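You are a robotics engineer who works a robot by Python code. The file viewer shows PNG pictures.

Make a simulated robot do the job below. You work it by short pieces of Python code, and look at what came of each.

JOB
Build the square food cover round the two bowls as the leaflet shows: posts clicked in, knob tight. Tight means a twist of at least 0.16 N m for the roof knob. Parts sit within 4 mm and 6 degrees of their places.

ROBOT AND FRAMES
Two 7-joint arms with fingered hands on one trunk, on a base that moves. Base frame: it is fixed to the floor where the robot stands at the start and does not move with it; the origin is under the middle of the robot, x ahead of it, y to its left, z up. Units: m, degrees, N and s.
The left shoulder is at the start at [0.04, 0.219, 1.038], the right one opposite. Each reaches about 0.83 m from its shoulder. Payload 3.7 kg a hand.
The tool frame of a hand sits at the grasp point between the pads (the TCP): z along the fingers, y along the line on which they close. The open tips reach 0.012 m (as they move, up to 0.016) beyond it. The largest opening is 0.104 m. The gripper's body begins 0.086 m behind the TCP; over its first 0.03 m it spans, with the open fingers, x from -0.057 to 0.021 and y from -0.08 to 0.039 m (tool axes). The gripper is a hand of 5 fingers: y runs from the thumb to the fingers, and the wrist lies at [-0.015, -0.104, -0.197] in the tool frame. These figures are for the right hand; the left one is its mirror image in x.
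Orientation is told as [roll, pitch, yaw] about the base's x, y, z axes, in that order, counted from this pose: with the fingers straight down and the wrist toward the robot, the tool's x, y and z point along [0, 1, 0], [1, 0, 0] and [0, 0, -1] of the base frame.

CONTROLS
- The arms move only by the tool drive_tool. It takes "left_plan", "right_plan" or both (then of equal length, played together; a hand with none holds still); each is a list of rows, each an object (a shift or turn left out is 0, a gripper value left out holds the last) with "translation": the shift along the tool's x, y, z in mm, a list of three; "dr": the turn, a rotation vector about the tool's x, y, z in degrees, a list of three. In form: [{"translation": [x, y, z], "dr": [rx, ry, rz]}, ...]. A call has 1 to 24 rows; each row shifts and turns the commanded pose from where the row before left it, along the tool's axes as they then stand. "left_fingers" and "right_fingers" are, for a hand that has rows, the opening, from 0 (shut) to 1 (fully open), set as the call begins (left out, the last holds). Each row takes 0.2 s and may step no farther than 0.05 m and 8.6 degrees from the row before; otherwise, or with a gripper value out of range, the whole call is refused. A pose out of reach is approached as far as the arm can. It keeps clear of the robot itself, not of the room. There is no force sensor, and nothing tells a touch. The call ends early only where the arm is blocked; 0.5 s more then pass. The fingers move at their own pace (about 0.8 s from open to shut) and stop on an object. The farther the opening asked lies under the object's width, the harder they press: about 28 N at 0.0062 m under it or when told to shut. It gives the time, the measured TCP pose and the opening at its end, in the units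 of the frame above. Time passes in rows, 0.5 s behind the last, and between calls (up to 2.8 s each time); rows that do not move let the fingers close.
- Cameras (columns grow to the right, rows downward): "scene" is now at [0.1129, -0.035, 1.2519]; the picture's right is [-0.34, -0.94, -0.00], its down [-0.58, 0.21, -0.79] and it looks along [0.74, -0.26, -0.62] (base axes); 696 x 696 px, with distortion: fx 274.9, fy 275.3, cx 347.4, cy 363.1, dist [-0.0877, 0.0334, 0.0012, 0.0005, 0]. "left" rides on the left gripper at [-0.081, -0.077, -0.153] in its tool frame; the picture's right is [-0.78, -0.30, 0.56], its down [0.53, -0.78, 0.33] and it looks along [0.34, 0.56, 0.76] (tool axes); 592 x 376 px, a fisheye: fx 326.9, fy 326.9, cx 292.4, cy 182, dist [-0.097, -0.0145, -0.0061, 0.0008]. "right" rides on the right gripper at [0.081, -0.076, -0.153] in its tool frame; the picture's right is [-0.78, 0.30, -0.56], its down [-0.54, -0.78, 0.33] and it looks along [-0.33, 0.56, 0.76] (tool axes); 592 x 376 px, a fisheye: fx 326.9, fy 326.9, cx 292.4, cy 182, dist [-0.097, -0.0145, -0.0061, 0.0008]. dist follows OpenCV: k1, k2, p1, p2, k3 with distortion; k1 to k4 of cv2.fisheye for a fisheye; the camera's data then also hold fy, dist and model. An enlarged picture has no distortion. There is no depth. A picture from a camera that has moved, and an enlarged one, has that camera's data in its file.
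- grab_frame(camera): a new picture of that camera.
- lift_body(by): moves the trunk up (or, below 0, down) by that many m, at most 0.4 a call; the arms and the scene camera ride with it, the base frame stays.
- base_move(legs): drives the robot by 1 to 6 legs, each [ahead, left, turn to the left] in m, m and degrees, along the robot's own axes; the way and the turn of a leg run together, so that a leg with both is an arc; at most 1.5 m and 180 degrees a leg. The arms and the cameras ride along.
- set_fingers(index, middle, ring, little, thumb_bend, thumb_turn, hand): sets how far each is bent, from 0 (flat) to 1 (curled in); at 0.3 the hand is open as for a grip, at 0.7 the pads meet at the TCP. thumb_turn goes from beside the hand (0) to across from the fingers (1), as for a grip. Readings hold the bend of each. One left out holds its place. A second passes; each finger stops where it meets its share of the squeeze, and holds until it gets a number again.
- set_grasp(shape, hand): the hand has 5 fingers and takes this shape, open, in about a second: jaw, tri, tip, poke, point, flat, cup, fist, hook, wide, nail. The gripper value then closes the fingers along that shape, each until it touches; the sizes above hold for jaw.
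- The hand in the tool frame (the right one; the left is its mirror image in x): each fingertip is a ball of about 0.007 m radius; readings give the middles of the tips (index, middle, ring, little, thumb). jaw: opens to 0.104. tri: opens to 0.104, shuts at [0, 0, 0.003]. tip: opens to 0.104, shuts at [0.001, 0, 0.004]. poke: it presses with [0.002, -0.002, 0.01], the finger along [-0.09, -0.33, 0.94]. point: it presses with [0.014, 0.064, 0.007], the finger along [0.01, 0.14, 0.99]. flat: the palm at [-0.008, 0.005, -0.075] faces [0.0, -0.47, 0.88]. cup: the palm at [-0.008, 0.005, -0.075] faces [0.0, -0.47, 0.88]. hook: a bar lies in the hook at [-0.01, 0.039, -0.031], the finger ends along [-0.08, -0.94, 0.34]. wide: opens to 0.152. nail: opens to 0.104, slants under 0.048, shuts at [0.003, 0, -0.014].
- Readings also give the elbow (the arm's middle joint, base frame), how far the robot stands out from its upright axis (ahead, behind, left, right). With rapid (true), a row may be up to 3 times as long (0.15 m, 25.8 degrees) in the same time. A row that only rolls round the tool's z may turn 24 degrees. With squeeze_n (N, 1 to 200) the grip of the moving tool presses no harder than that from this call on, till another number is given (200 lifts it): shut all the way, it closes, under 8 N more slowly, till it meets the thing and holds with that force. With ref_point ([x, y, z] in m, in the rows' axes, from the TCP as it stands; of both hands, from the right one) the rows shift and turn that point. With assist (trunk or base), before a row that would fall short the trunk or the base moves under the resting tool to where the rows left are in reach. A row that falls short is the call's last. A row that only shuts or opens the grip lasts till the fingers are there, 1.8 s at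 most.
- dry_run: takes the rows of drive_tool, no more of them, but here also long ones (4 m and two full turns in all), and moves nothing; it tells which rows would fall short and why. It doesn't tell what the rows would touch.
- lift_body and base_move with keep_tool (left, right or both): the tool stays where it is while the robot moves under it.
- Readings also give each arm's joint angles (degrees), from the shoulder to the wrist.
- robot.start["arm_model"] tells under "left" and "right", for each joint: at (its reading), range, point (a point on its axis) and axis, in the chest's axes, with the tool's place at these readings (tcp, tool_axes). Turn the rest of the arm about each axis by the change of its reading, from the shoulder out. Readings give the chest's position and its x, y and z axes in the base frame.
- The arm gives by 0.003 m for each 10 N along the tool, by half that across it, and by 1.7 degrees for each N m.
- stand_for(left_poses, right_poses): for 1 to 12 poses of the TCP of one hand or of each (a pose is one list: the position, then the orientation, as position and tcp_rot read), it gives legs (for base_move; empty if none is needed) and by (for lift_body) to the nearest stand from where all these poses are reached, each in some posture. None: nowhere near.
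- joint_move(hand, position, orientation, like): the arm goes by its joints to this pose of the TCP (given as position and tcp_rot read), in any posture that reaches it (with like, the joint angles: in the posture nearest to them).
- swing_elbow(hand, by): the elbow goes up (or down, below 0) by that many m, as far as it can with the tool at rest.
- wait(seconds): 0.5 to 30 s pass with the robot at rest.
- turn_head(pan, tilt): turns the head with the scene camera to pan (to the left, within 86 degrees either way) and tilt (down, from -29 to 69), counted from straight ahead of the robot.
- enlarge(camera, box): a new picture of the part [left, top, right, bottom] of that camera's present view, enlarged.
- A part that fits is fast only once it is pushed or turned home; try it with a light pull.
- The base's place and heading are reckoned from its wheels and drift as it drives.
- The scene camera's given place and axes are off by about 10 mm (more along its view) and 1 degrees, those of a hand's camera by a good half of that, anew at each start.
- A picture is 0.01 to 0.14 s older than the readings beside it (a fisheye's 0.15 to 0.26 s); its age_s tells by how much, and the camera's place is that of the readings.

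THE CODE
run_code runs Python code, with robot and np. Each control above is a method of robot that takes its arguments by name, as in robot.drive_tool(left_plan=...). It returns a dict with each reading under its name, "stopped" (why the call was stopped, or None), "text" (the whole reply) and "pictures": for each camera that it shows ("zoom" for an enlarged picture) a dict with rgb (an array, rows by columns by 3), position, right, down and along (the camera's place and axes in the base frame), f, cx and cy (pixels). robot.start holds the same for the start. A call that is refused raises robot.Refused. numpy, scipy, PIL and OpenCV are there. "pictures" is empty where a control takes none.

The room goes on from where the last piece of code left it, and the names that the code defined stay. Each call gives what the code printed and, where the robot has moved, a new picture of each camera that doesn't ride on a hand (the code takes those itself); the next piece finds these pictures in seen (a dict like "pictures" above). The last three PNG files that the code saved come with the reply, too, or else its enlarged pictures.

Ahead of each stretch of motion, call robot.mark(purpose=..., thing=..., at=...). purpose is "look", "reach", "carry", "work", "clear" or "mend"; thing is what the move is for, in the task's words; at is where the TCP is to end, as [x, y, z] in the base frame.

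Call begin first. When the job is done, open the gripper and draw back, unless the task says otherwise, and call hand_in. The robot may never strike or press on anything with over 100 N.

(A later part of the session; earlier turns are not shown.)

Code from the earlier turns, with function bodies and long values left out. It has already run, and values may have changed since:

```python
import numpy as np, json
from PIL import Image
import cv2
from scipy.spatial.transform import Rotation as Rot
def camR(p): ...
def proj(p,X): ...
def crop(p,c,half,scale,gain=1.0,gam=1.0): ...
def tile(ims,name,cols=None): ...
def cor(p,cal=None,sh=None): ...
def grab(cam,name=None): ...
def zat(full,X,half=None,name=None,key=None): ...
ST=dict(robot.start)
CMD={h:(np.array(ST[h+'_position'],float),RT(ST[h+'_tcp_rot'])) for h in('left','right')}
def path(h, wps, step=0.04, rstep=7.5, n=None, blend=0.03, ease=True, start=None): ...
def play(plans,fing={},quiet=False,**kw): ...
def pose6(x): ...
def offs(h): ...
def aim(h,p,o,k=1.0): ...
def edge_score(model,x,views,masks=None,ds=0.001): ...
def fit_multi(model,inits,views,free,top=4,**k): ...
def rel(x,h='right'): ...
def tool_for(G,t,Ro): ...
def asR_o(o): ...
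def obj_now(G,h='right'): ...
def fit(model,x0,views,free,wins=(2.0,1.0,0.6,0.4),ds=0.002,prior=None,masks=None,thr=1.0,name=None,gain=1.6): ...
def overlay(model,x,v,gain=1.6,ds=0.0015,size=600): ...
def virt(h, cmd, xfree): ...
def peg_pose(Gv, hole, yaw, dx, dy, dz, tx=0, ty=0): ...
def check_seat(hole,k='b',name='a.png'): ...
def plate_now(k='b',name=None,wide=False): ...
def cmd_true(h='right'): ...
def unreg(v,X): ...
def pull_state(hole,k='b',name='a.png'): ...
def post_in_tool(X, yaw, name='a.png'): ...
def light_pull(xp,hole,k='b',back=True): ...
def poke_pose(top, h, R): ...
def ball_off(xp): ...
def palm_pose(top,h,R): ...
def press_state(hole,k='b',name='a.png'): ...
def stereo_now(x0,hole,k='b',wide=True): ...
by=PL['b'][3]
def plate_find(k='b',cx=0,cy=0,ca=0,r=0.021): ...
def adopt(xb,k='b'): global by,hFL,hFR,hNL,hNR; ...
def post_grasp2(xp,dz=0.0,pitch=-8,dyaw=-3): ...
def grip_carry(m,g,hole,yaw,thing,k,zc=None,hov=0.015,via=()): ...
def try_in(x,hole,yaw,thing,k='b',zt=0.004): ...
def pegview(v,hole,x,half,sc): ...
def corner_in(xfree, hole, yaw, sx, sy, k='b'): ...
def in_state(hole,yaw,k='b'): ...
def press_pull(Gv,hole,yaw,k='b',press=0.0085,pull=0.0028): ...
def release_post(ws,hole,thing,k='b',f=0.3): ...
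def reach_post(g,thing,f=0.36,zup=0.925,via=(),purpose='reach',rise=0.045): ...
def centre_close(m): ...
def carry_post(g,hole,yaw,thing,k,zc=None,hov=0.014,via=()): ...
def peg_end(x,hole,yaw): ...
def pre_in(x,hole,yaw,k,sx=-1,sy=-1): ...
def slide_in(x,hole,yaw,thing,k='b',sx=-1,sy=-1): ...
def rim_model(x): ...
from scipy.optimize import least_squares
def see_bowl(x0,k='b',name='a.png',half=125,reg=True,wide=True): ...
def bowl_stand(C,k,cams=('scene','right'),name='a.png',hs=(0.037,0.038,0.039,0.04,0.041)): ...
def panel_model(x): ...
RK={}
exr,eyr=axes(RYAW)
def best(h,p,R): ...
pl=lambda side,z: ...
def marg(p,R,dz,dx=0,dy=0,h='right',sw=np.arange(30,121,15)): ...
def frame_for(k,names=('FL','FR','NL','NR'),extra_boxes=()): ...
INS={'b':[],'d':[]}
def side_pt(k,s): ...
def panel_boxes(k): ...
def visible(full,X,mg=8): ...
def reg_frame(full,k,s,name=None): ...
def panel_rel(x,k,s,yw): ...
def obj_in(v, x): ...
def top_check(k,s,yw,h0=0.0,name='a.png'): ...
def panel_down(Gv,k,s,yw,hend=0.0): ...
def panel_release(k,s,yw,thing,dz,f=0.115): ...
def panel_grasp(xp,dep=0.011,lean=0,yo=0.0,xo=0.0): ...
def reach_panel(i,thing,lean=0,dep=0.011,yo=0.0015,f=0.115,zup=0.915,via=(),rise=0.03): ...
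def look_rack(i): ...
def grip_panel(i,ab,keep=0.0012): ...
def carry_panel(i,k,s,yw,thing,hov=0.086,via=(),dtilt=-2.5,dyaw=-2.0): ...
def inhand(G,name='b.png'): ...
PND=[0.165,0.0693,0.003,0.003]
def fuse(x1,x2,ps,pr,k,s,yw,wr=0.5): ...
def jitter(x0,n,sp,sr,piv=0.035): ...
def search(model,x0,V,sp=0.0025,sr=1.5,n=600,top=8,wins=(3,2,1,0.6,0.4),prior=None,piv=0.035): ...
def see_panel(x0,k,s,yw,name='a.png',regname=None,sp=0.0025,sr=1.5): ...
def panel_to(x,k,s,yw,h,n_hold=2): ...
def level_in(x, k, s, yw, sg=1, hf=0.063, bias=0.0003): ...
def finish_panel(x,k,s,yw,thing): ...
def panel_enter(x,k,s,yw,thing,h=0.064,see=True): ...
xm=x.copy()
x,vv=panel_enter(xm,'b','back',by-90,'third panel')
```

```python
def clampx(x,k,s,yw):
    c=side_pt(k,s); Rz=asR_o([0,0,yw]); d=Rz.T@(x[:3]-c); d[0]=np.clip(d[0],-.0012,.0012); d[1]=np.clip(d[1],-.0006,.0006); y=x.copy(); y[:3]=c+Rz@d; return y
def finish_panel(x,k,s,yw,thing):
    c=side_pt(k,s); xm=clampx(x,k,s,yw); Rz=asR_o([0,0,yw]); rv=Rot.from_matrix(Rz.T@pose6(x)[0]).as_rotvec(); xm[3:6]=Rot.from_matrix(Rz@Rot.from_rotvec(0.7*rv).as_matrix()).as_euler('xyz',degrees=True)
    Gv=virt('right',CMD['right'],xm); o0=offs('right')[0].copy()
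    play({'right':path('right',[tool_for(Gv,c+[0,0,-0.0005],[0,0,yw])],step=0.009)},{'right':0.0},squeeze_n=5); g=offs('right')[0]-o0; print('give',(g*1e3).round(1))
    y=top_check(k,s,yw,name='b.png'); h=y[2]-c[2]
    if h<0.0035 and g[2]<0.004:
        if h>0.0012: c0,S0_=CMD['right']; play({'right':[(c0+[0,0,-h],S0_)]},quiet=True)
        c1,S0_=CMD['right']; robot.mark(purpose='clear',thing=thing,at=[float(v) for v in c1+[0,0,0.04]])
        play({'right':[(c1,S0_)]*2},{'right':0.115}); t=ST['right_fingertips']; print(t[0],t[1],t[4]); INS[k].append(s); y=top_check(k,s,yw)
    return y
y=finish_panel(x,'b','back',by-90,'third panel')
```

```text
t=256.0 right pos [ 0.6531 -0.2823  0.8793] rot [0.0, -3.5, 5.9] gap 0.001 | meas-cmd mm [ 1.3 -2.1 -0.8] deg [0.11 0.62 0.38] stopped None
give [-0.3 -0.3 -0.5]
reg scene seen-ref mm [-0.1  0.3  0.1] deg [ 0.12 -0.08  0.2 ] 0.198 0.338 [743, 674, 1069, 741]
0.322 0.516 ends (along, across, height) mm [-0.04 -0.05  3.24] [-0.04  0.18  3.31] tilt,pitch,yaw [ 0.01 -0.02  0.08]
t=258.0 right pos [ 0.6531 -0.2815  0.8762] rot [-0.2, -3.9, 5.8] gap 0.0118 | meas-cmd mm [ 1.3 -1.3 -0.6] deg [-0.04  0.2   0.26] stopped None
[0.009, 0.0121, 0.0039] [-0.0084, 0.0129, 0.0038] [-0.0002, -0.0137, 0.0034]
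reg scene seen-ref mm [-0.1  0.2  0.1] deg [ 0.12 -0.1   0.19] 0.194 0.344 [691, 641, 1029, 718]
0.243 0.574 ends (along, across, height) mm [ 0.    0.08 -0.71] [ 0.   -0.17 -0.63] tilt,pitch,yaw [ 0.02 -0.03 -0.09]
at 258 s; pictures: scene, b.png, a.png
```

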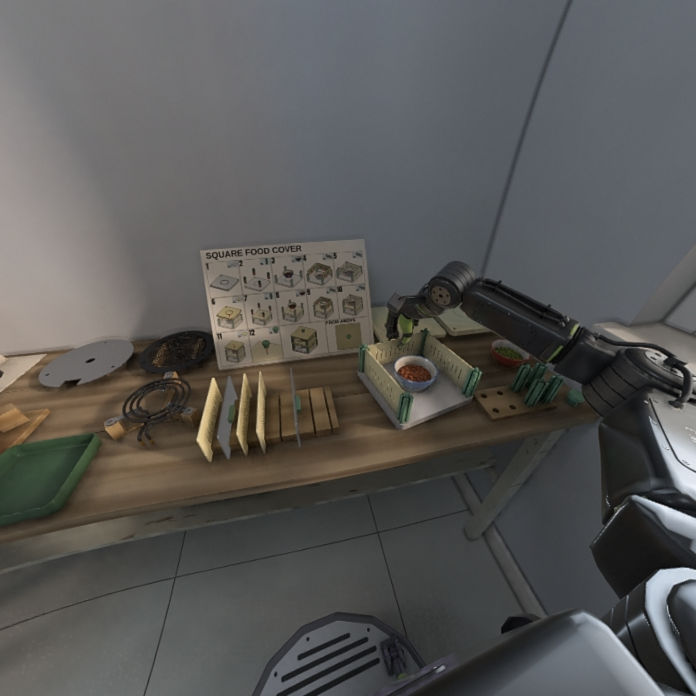

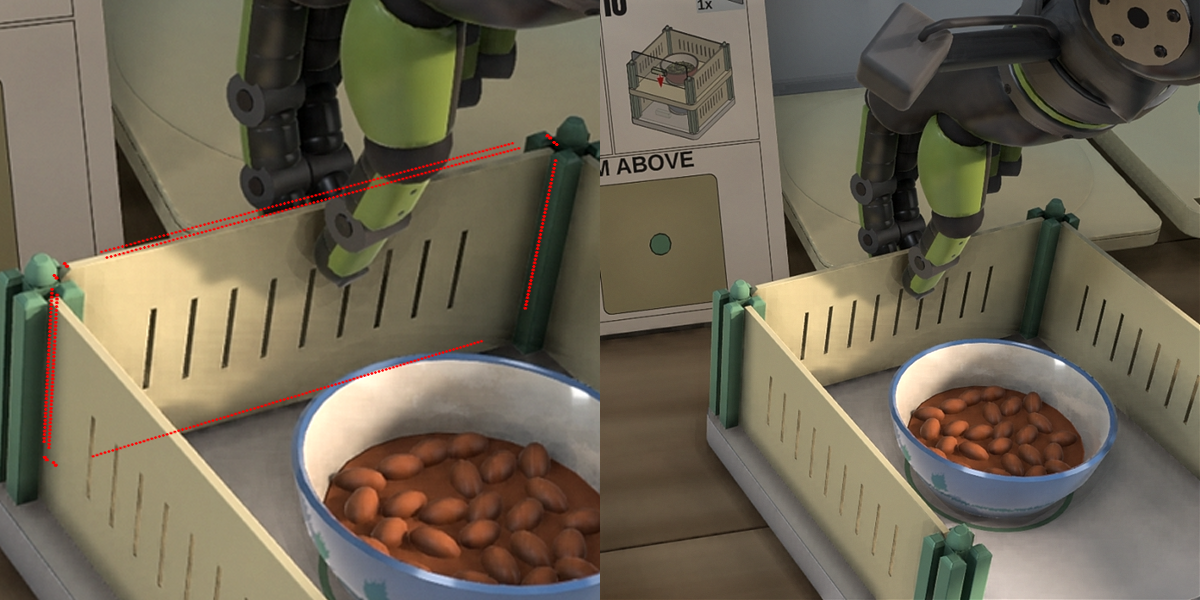

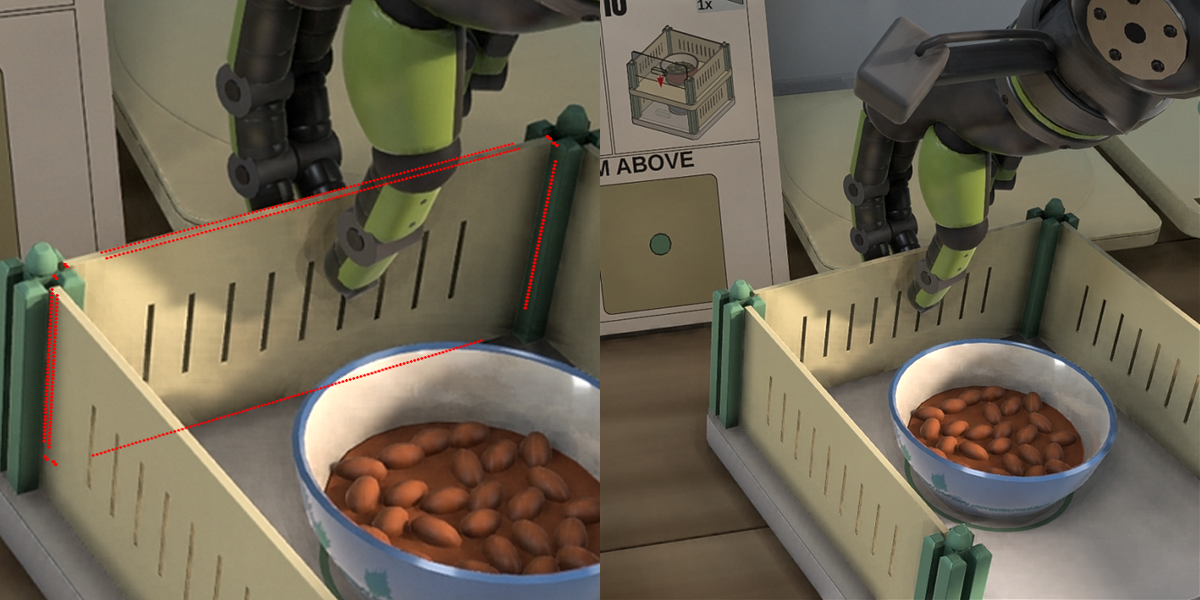

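```python
ab=reach_panel(5,'lower door',lean=0,dep=0.011,yo=0.0,zup=0.925,rise=0.045); xb=plate_now()
S=grab('scene'); Rr=grab('right'); hc=RK[5][:3]+[0,0,0.035]; DV=[zat(S,hc),zat(Rr,hc-exr*0.03,110)]
tile([crop(DV[0],(348,348),150,2,1.4),crop(DV[1],(296,296),296,1,1.2)],'b.png')
```

```text
t=261.9 right pos [ 0.5611 -0.0114  0.8918] rot [0.4, -0.3, 84.0] gap 0.0118 | meas-cmd mm [-0.3 -1.7  0.7] deg [0.34 0.37 0.1 ] stopped None
hand-scene [-6.2  9.6 -0.6] -6.04 0.113 0.356
panel to the finger side by: hand cam 6.2 readings 2.1 tips [0.009, 0.0121, 0.0039] [-0.0084, 0.0129, 0.0038] [-0.0002, -0.0137, 0.0034]
plate moved [-0.1  0.1] 0.02 0.105 0.396
at 262 s; pictures: scene, a.png, b.png
```

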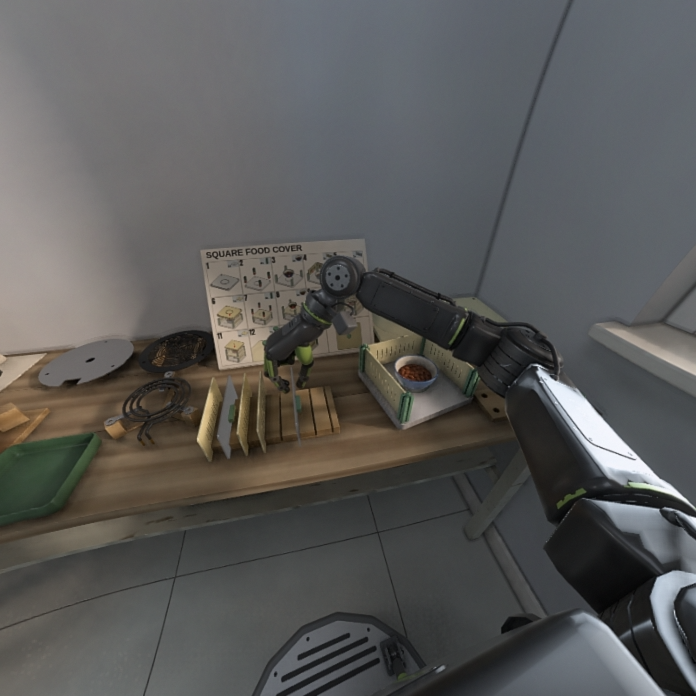

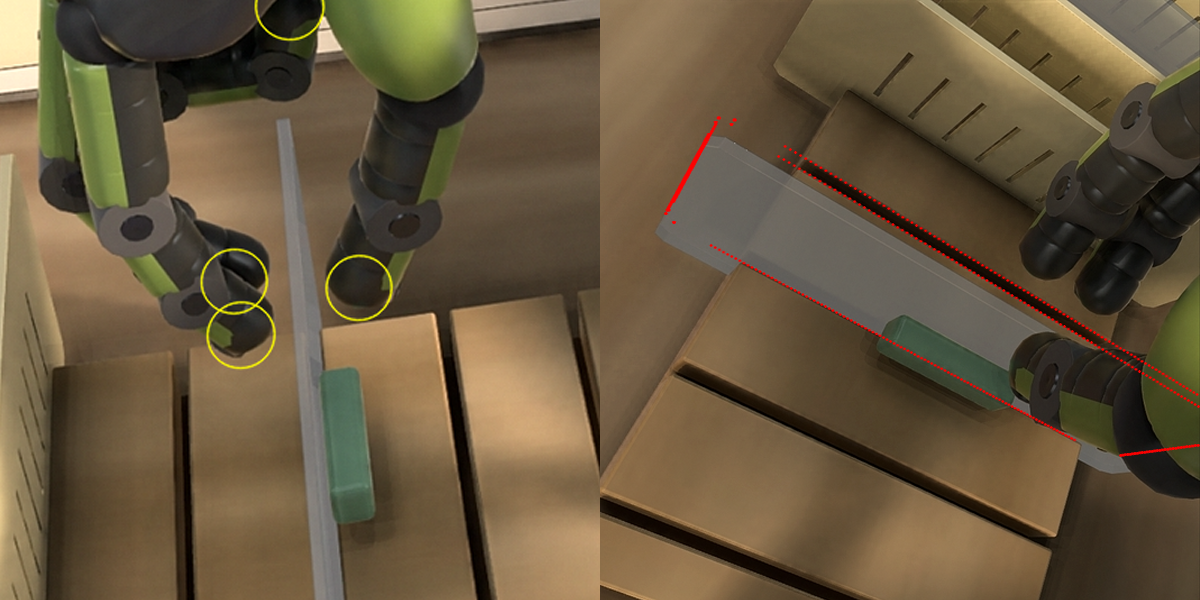

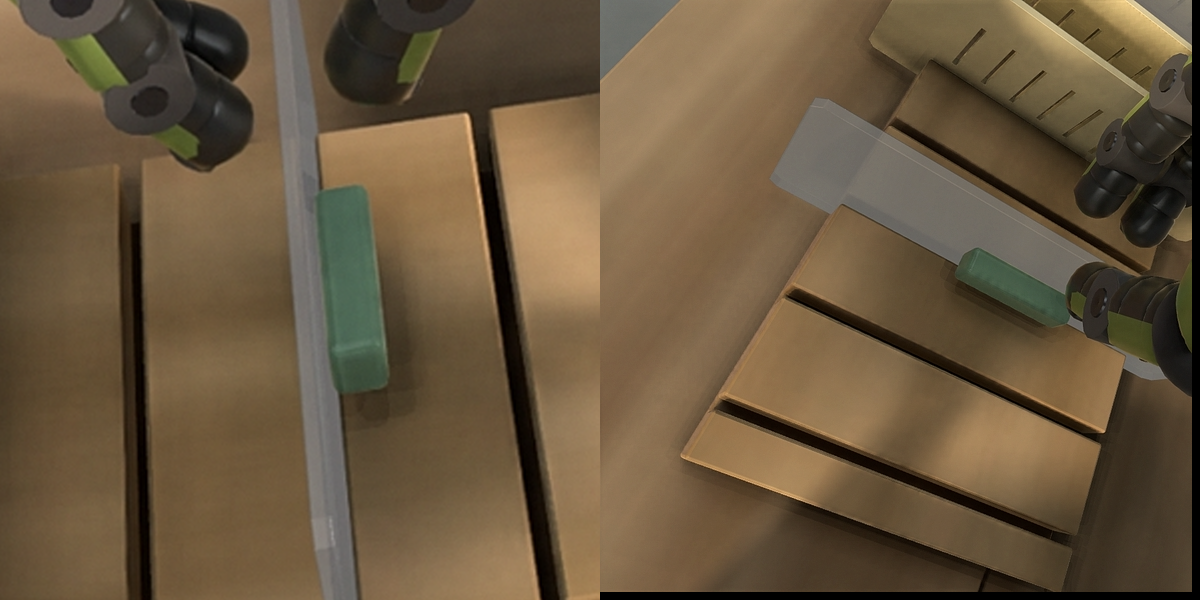

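```python
panel_only=panel_model
def handle_edges(hl,hz,hh,ho,t):
    A=lambda *v:np.array(v,float); E=[]; r=0.002; y0=-t; y1=-t-ho
    for z in(hz-hh/2,hz+hh/2):
        for y in(y0,y1): E.append((A(-hl/2+r,y,z),A(hl/2-r,y,z)))
        for e in(1,-1): E.append((A(e*hl/2,y0-r/2,z),A(e*hl/2,y1+r,z)))
    for e in(1,-1):
        for y in(y0,y1): E.append((A(e*hl/2,y,hz-hh/2+r),A(e*hl/2,y,hz+hh/2-r)))
    return E,((-hl/2,y1,hz-hh/2),(hl/2,y0,hz+hh/2))
def door_fit(x):
    R,t,E,B=panel_only(x[:10]); Eh,Bh=handle_edges(*x[10:14],x[8]/2); return R,t,E+Eh,B+[Bh]
xs=np.r_[RK[5][:6],PND]; xs[1]+=0.0003
xr,info=fit_multi(panel_only,[xs+np.r_[dx,dy,dz,np.zeros(7)] for dx in np.arange(-.007,-.002,.001) for dy in np.arange(.003,.0066,.0005) for dz in (-.002,-.001,0)],DV[1:],[0,1,2,5],wins=(1,0.6,0.4),top=4); print(xr[:6]-xs[:6],info['score'])
inits=[np.r_[xr,hl,hz,hh,ho] for hl in (0.04,0.044,0.048,0.052) for hz in np.arange(0.028,0.041,0.002) for hh in (0.008,0.01,0.012,0.014) for ho in (0.008,0.01,0.012)]
xh,info=fit_multi(door_fit,inits,DV[1:],[10,11,12,13],wins=(1,0.6,0.4),top=4); print(xh[10:],info)
tile([overlay(door_fit,np.r_[xs,xh[10:]],DV[0],1.3),overlay(door_fit,xh,DV[1],1.2)],'a.png')
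```

```text
[-0.0064  0.0057 -0.0044  0.      0.      0.1701] 0.41
[0.0461 0.0319 0.0116 0.0088] {'med': 0.126, 'n': [352], 'sd': array([0.0005, 0.0002, 0.0003, 0.0001]), 'score': 0.431}
at 262 s; pictures: a.png
```

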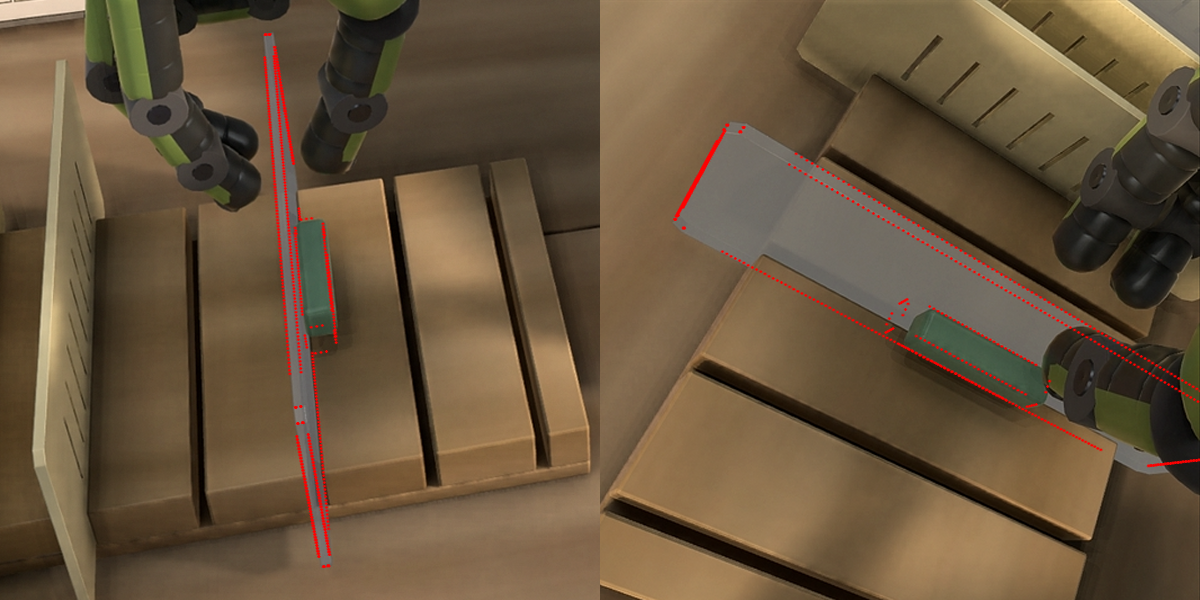

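```python
inits=[np.r_[xs,hl,hz,hh,ho] for hl in (0.034,0.036,0.038,0.04,0.042) for hz in np.arange(0.028,0.041,0.001) for hh in (0.008,0.01,0.012,0.014) for ho in (0.008,0.009)]
sc=[edge_score(door_fit,z,DV[:1])+edge_score(door_fit,np.r_[xr,z[10:]],DV[1:]) for z in inits]; z=inits[int(np.argmax(sc))]; print(z[10:])
xh,info=fit(door_fit,z,DV[:1],[10,11,12,13],wins=(0.6,0.4)); xh2,info=fit(door_fit,np.r_[xr,z[10:]],DV[1:],[10,11,12,13],wins=(0.6,0.4)); print(xh[10:],xh2[10:])
HD=list((xh[10:]+xh2[10:])/2); tile([overlay(door_fit,np.r_[xs,HD],DV[0],1.3),overlay(door_fit,np.r_[xr,HD],DV[1],1.2)],'d.png')
def door_model(x): return door_fit(np.r_[x[:10],HD])
panel_model=door_model
if grip_panel(5,(1.9,1.9),keep=0.0):
    G=carry_panel(5,'b','front',by-90,'lower door',dtilt=-3.0,dyaw=-0.5)
    if G is not None: x,vv=see_panel(np.r_[side_pt('b','front')+[0,0,0.086],0,0,by-90],'b','front',by-90,regname='c.png',sp=0.003,sr=2.0)
```

```text
[0.034 0.032 0.01  0.009]
[0.0179 0.0234 0.011  0.0097] [0.0334 0.0317 0.0119 0.0087]
give [ 1.  -2.7 -0.2]
t=264.7 right pos [ 0.5622 -0.0121  0.8659] rot [0.4, -0.3, 84.0] gap 0.0008 | meas-cmd mm [ 0.6 -4.3  0.8] deg [0.34 0.37 0.1 ] stopped None
[0.0074, 0.0059, 0.0035] [-0.0078, 0.0071, 0.0034] [-0.0001, -0.0073, 0.0016]
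every row is in reach
right fingertips at the last pose, as now bent (base frame): [[0.486, -0.289, 0.878], [0.489, -0.304, 0.878], [0.474, -0.323, 0.943], [0.474, -0.335, 0.949], [0.474, -0.298, 0.879]]
t=269.4 right pos [ 0.4828 -0.2994  0.969 ] rot [0.5, -2.8, 7.0] gap 0.0006 | meas-cmd mm [ 2.5 -3.9  1.5] deg [0.07 0.51 0.29] stopped None
[89.8, 81.7, -63.4, 119.6, 83.0, -78.6, 31.6] [0.1568, -0.4909, 1.0439]
reg scene seen-ref mm [ 0.1  0.2 -0. ] deg [ 0.13 -0.11  0.21] 0.215 0.358 [1035, 718, 717, 641]
reg right seen-ref mm [ 1.1  1.8 -1.3] deg [ 0.2  -0.1   0.29] 0.114 0.138 [494, 402, 294, 29]
right 0.148 0.293 ends (along, across, height) mm [-3.78  5.59 99.93] [-4.26 -0.54 88.94] tilt,pitch,yaw [ 2.83  3.82 -2.14]
scene 0.372 0.222 ends (along, across, height) mm [ -2.63   4.06 100.18] [-2.8   1.59 93.09] tilt,pitch,yaw [ 2.02  2.46 -0.86]
fused miss [0.3, 0.3] ends (along, across, height) mm [ -5.18   2.89 102.51] [-5.49 -1.42 93.47] tilt,pitch,yaw [ 2.43  3.14 -1.5 ]
at 269 s; pictures: scene, d.png, c.png, a.png
```

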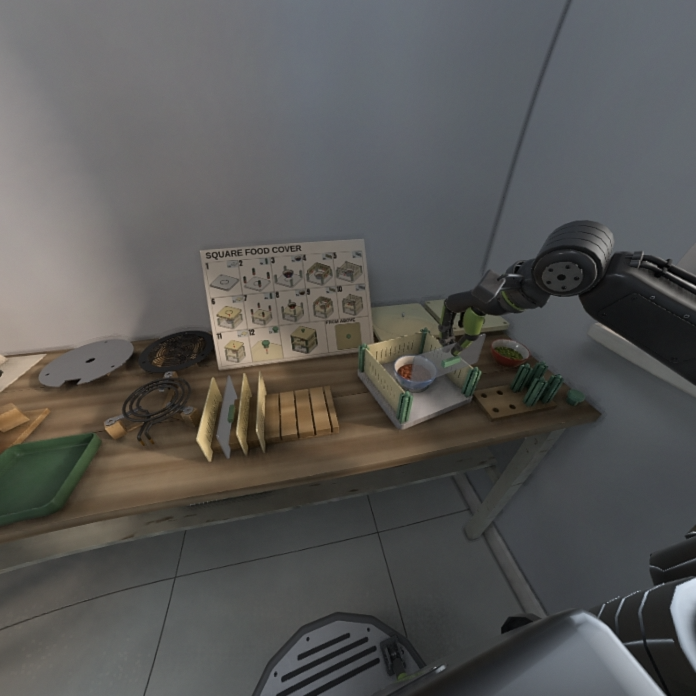

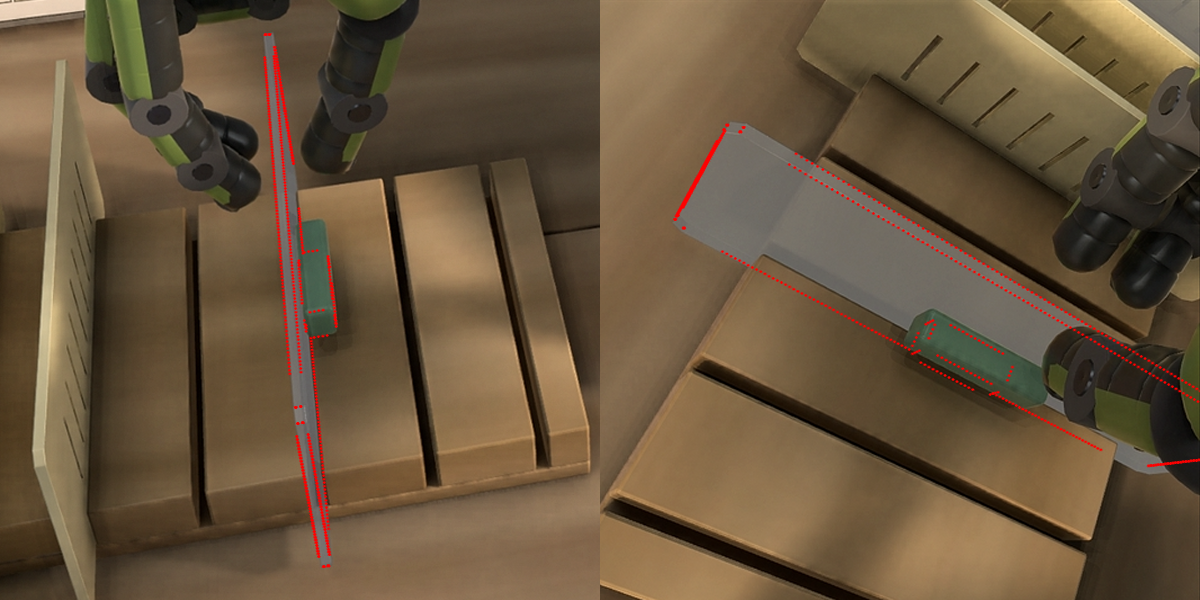

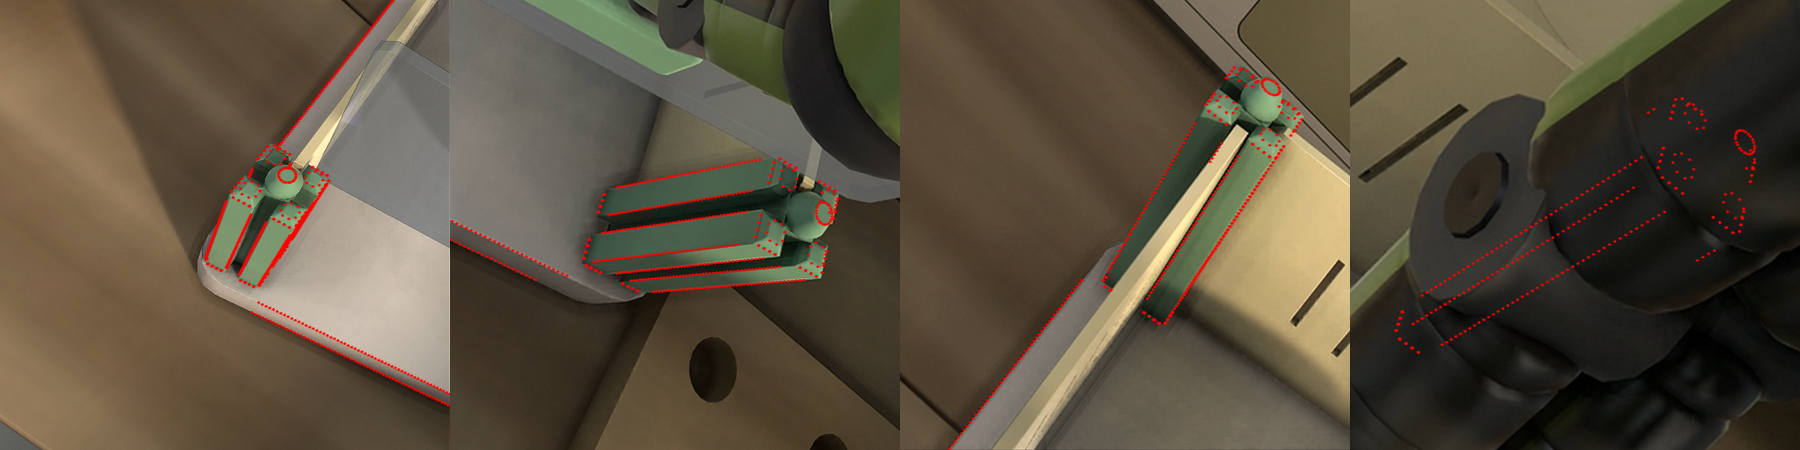

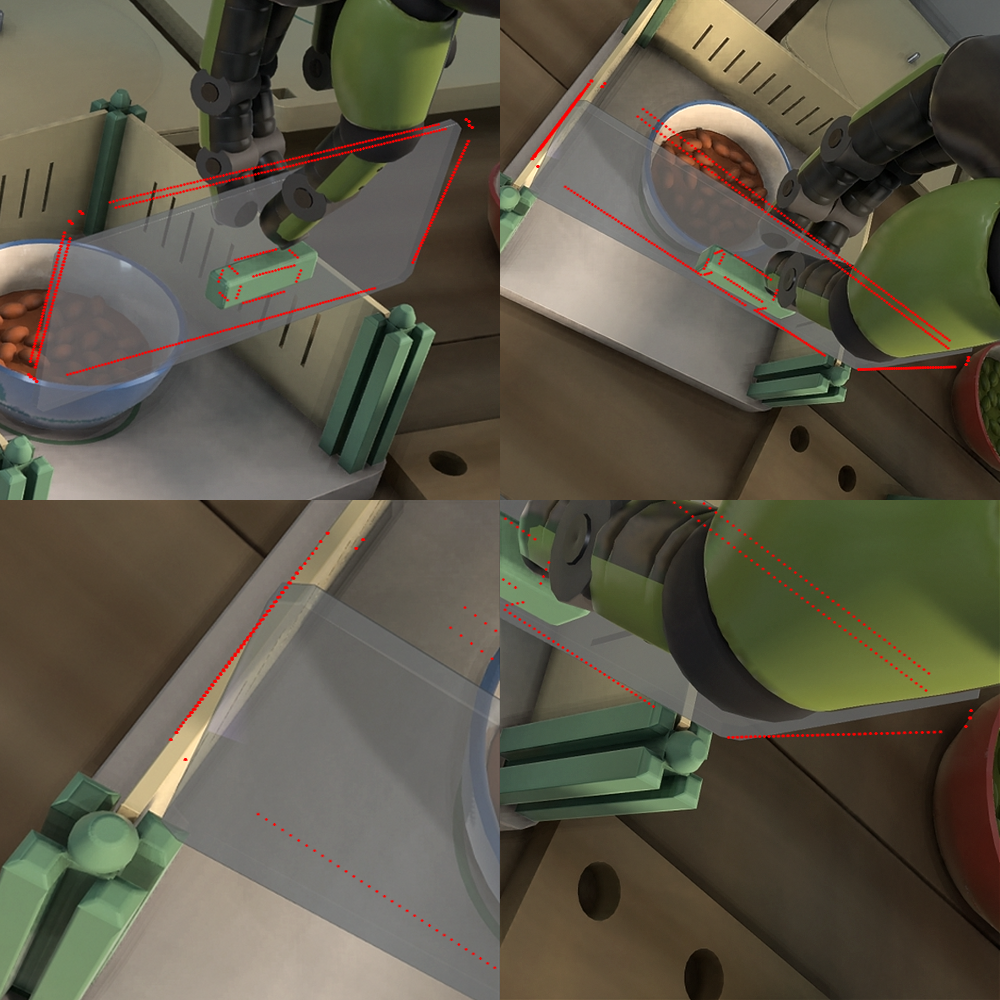

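```python
x1,x2,ps,pr=vv
def enh(v,lo=0.05,hi=0.75):
    return (np.clip((v['rgb']/255.-lo)/(hi-lo),0,1)*255).astype(np.uint8)
Image.fromarray(cv2.resize(enh(ps[0],0.05,0.6),None,fx=1.5,fy=1.5,interpolation=cv2.INTER_CUBIC)).save('a.png'); tile([enh(pr[1],0.1,0.7),enh(pr[2],0.05,0.6)],'b.png')
```

```text
at 269 s; pictures: a.png, b.png
```

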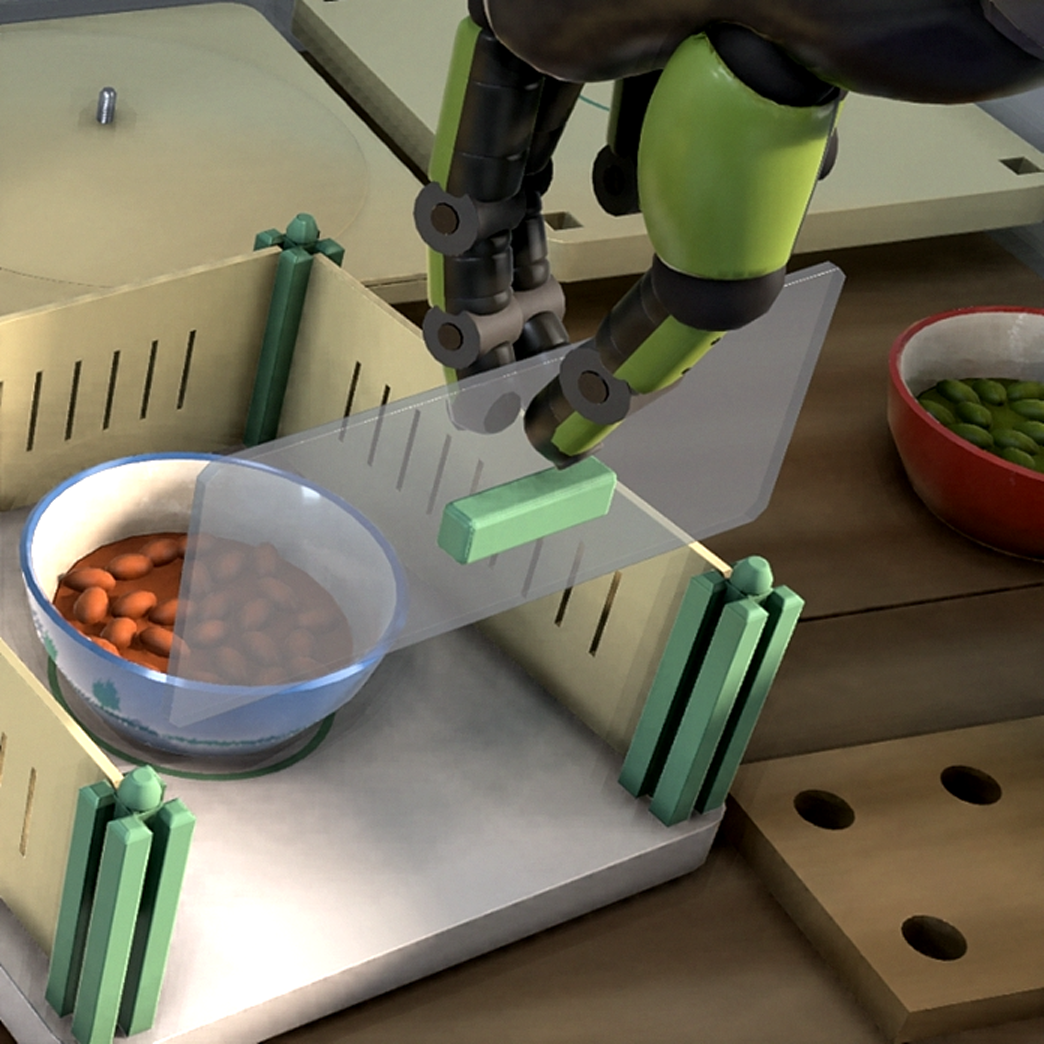

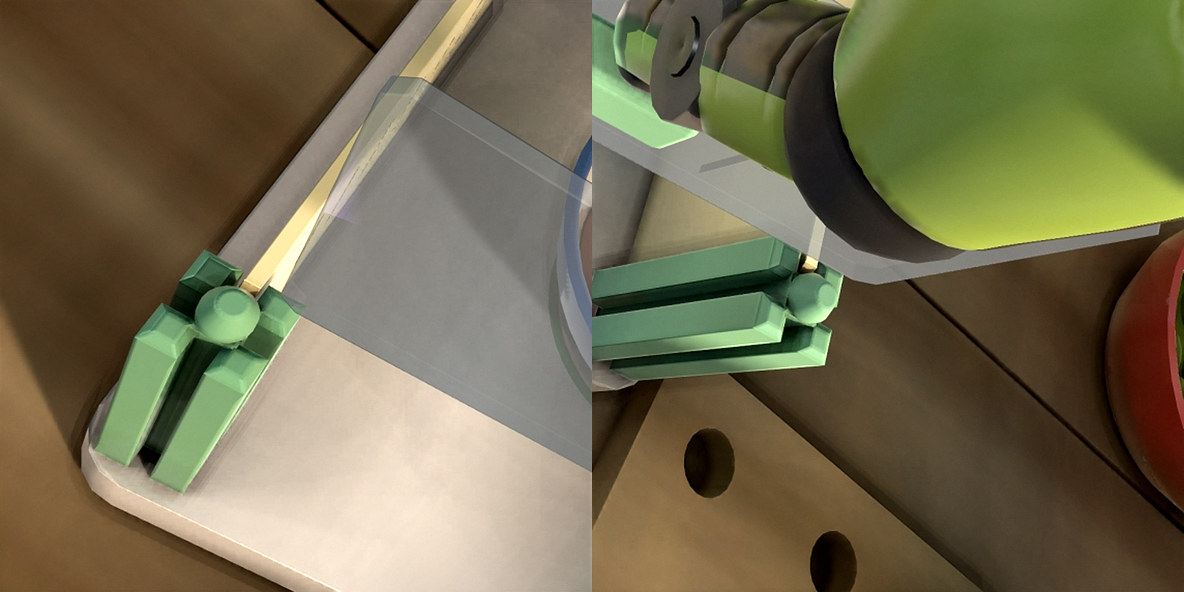

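```python
a_,H_,t_,c_=PND[0]/2,PND[1],PND[2]/2,PND[3]
pts=[(ps[0],(a_-c_,-t_,H_),(836/1.5,266/1.5)),(ps[0],(a_,-t_,H_-c_),(845/1.5,279/1.5)),(ps[0],(a_,-t_,c_),(768/1.5,506/1.5)),(ps[0],(a_-c_,-t_,0),(756/1.5,521/1.5)),(ps[0],(-a_,-t_,H_-c_),(204/1.5,481/1.5)),
(pr[1],(-a_,-t_,H_-c_),(385,92)),(pr[1],(-a_+c_,-t_,H_),(415,93)),(pr[1],(-a_,t_,H_-c_),(393,76)),(pr[1],(-a_+c_,t_,H_),(422,77)),(pr[1],(-a_,-t_,c_),(281,294)),(pr[1],(-a_+c_,-t_,0),(295,314)),
(pr[2],(a_-c_,-t_,0),(255,274)),(pr[2],(a_,-t_,c_),(284,285)),(pr[2],(a_,-t_,H_-c_),(567,235))]
def f(z):
    Ro,t=pose6(z); return np.concatenate([proj(cor(v),t+Ro@P)-u for v,P,u in pts])
so=least_squares(f,np.r_[side_pt('b','front')+[0,0,0.086],0,0,by-90],loss='soft_l1',f_scale=2); print(so.fun.round(1)); xh=np.r_[so.x,PND]; panel_rel(xh,'b','front',by-90)
x1,i1=fit(panel_only,xh,pr,range(6),wins=(0.7,0.5,0.35),thr=0.6); print(i1); panel_rel(x1,'b','front',by-90)
x2,i2=fit(panel_only,xh,ps,range(6),wins=(0.7,0.5,0.35),thr=0.6,prior=lambda z:np.r_[(z[:3]-x1[:3])/0.003,(z[3:6]-x1[3:6])/0.7]*0.5); print(i2); panel_rel(x2,'b','front',by-90)
x=fuse(x1,x2,ps,pr,'b','front',by-90)
inits=[np.r_[x2,hl,hz,hh,ho] for hl in (0.036,0.038,0.04,0.042) for hz in np.arange(0.032,0.038,0.0007) for hh in (0.009,0.01,0.011,0.012) for ho in (0.008,0.009,0.01)]
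z,info=fit_multi(door_fit,inits,ps,[10,11,12,13],wins=(0.6,0.4),top=3); print(z[10:]); HD=list(z[10:])
tile([overlay(door_model,x2,ps[0],1.3,size=500)]+[overlay(door_model,x1,v,1.2,size=500) for v in pr],'a.png',2)
```

```text
[ 5.   1.2  3.3 -1.8  1.5  1.7  0.6  0.8  5.6  2.1 -3.1  0.  -2.5  1.   2.1 -1.4  3.4 -0.6 -0.4  1.   0.5 -1.9  4.4  2.  -1.3 -4.3 -1.6 -6.3]
ends (along, across, height) mm [ 1.07  0.98 87.11] [ 1.01  1.16 91.41] tilt,pitch,yaw [-0.78 -1.49  0.06]
{'med': 0.061, 'n': [344, 118, 101], 'sd': array([0.    , 0.    , 0.0001, 0.0386, 0.0589, 0.0345])}
ends (along, across, height) mm [ 0.98  0.86 87.12] [ 0.91  0.53 92.13] tilt,pitch,yaw [-0.37 -1.74 -0.11]
{'med': 0.081, 'n': [295], 'sd': array([0.0004, 0.0004, 0.0004, 0.0743, 0.068 , 0.0578])}
ends (along, across, height) mm [ 2.43  3.23 85.84] [ 2.37  3.16 90.08] tilt,pitch,yaw [-0.8  -1.47 -0.02]
fused miss [0.5, 0.5] ends (along, across, height) mm [ 0.64  0.92 87.56] [ 0.57  0.72 92.19] tilt,pitch,yaw [-0.58 -1.61 -0.07]
[0.0378 0.0341 0.012  0.0077]
at 269 s; pictures: a.png
```

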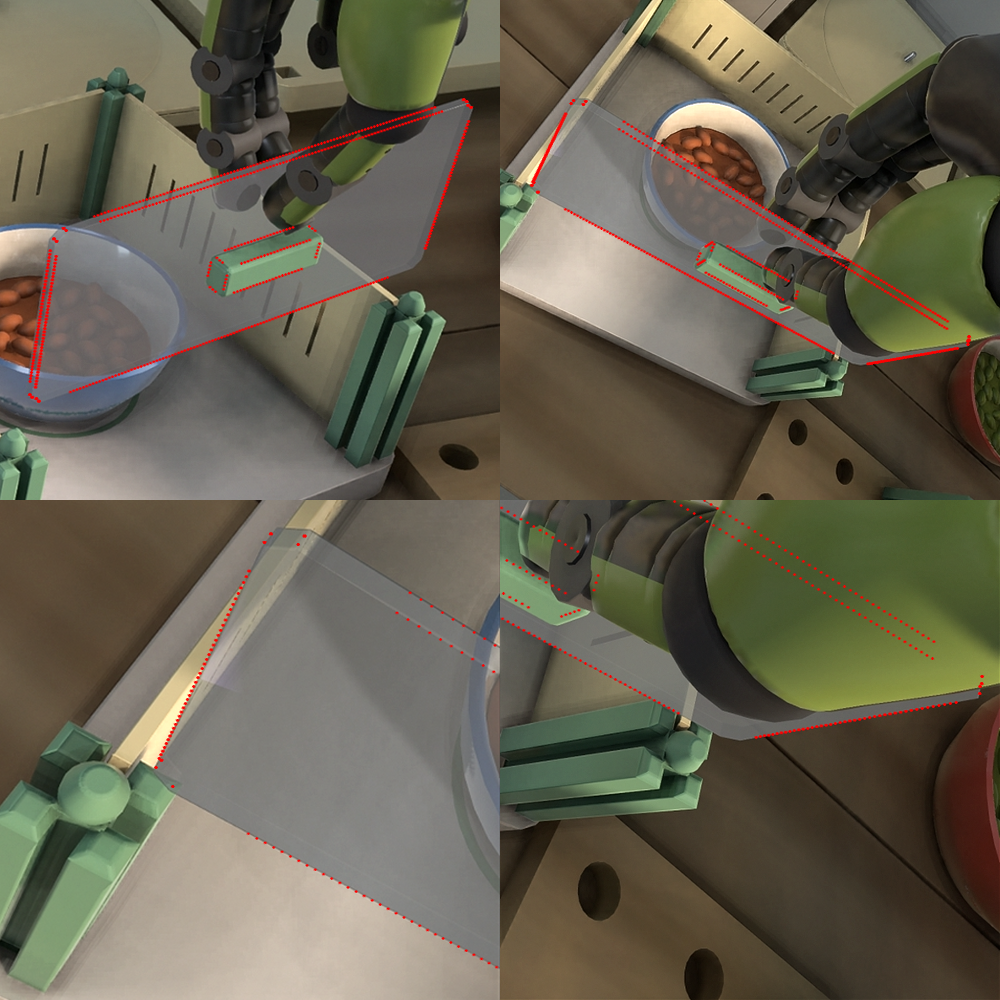

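```python
def in_cam(x,v):
    q=cor(v); Ro,t=pose6(x); return camR(q).T@(t-q['position']),camR(q).T@Ro
def from_cam(Gc,v):
    q=cor(v); return np.r_[q['position']+camR(q)@Gc[0],Rot.from_matrix(camR(q)@Gc[1]).as_euler('xyz',degrees=True)]
GC=[in_cam(x1,pr[0])]
def see_door(x0,k,s,yw,name='a.png',regname=None,sp=0.0007,sr=0.7):
    S=grab('scene'); Rr=grab('right'); Vs=reg_frame(S,k,s); Vr=reg_frame(Rr,k,s,regname)
    x0=np.r_[from_cam(GC[0],Rr),PND]; Ro,t=pose6(x0); mid=t+[0,0,0.03]; ends=[t+Ro@[e*0.075,0,0.025] for e in(-1,1)]
    ps=[zat(S,mid)]; pr=[zat(Rr,mid,140)]+[zat(Rr,X,55) for X in ends if visible(Rr,X)]
    x1,i1=fit_multi(door_model,jitter(x0,200,sp,sr,0.058),pr,range(6),wins=(1,0.7,0.5,0.35),thr=0.6,top=5); print('right',i1['med'],i1['score'],'in-hand change',((x1[:3]-x0[:3])*1e3).round(1),(x1[3:6]-x0[3:6]).round(2)); panel_rel(x1,k,s,yw)
    pri=lambda z:np.r_[(z[:3]-x1[:3])/0.003,(z[3:6]-x1[3:6])/0.5]*0.5
    x2,i2=fit_multi(door_model,jitter(x1,200,0.0008,0.3),ps,range(6),wins=(1,0.7,0.5,0.35),thr=0.6,top=4,prior=pri); print('scene',i2['med'],i2['score'],end=' '); panel_rel(x2,k,s,yw)
    x=fuse(x1,x2,ps,pr,k,s,yw); GC[0]=in_cam(x1,pr[0])
    if name: tile([overlay(door_model,x2,ps[0],1.3,size=500)]+[overlay(door_model,x1,v,1.2,size=500) for v in pr],name,2)
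    return x,(x1,x2,ps,pr)
see_vent=see_panel; see_panel=see_door
x,vv=panel_to(x,'b','front',by-90,0.0755)
```

```text
t=270.9 right pos [ 0.4816 -0.3012  0.9532] rot [2.1, -3.5, 6.9] gap 0.0006 | meas-cmd mm [ 2.6 -4.5  0. ] deg [0.08 0.41 0.21] stopped None
reg scene seen-ref mm [-0.   0.2 -0. ] deg [ 0.14 -0.11  0.21] 0.218 0.355 [1044, 702, 715, 631]
reg right seen-ref mm [-0.1  0.5 -0. ] deg [ 0.2  -0.13  0.1 ] 0.101 0.138 [486, 371, 297, 33]
right 0.073 0.282 in-hand change [-0.1 -0.  -0.1] [-0.05  0.02  0.01]
ends (along, across, height) mm [-0.86  0.54 74.5 ] [-0.86  0.18 75.28] tilt,pitch,yaw [ 0.29 -0.27 -0.13]
scene 0.106 0.525 ends (along, across, height) mm [-0.86  0.74 74.39] [-0.86  0.08 75.55] tilt,pitch,yaw [ 0.05 -0.4  -0.23]
fused miss [0.1, 0.1] ends (along, across, height) mm [-0.89  0.58 74.5 ] [-0.9   0.07 75.47] tilt,pitch,yaw [ 0.17 -0.34 -0.18]
at 271 s; pictures: scene, a.png
```

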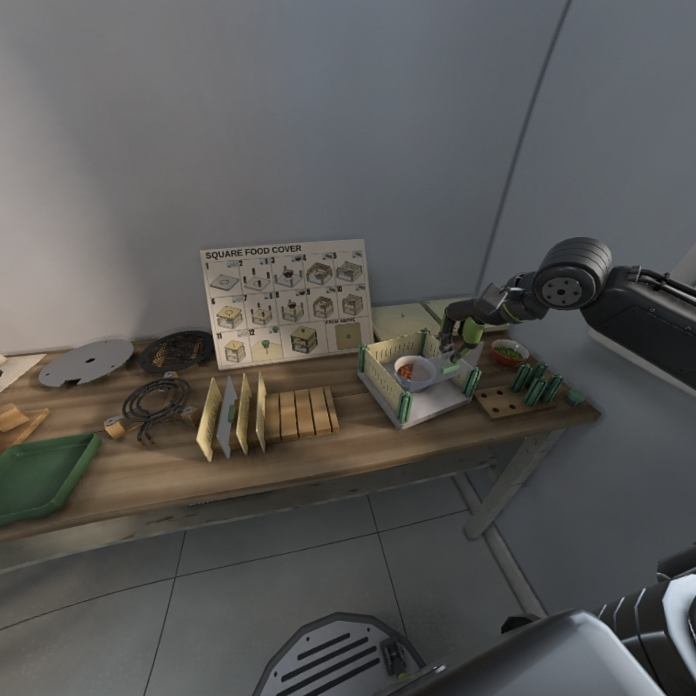

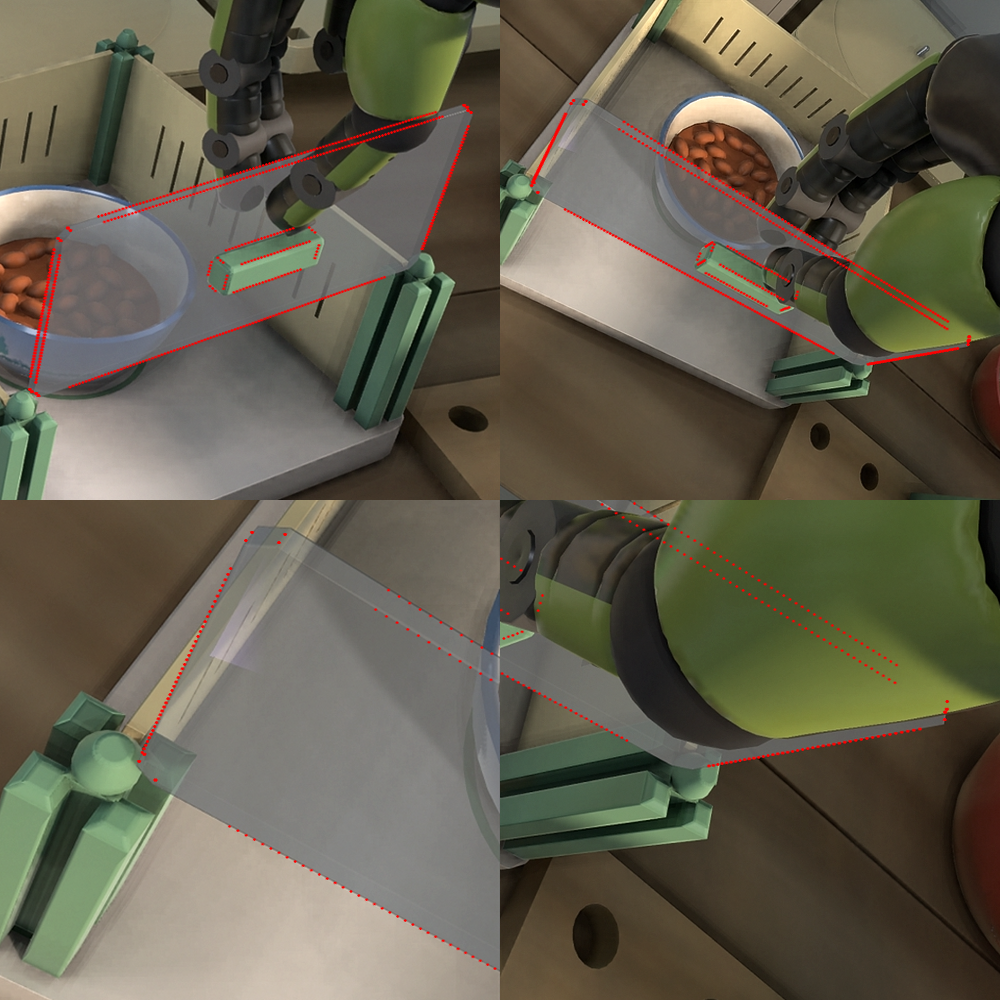

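```python
x,vv=panel_enter(x,'b','front',by-90,'lower door')
```

```text
by readings [[-2.3, -0.9, 73.4], [-2.3, -1.3, 73.2]]
by readings [[-0.4, 1.0, 73.5], [-0.4, 0.6, 73.7]]
by readings [[-0.6, -1.3, 72.7], [-0.6, -0.9, 72.5]]
t=273.6 right pos [ 0.4805 -0.3015  0.9402] rot [2.5, -3.4, 7.2] gap 0.0006 | meas-cmd mm [-0.5 -0.6 -0.9] deg [0.26 0.07 0.2 ] stopped None
give [-1.1  1.  -2. ]
reg scene seen-ref mm [-0.7  0.2  0.7] deg [-0.11  0.11 -0.13] 0.216 0.341 [1046, 679, 710, 612]
reg right seen-ref mm [-0.1  1.3 -0.4] deg [ 0.46 -0.14  0.3 ] 0.151 0.122 [484, 306, 287, 61]
right 0.058 0.299 in-hand change [-0.2 -0.  -0. ] [-0.21  0.08 -0.01]
ends (along, across, height) mm [ 0.86  0.45 61.96] [ 0.86  1.   62.09] tilt,pitch,yaw [-0.01 -0.04  0.19]
scene 0.13 0.514 ends (along, across, height) mm [ 2.18  0.02 61.87] [ 2.16  1.72 60.24] tilt,pitch,yaw [-0.39  0.57  0.59]
fused miss [0.4, 0.4] ends (along, across, height) mm [ 0.65 -0.39 62.86] [ 0.64  0.74 62.11] tilt,pitch,yaw [-0.2   0.26  0.39]
at 274 s; pictures: scene, a.png
```

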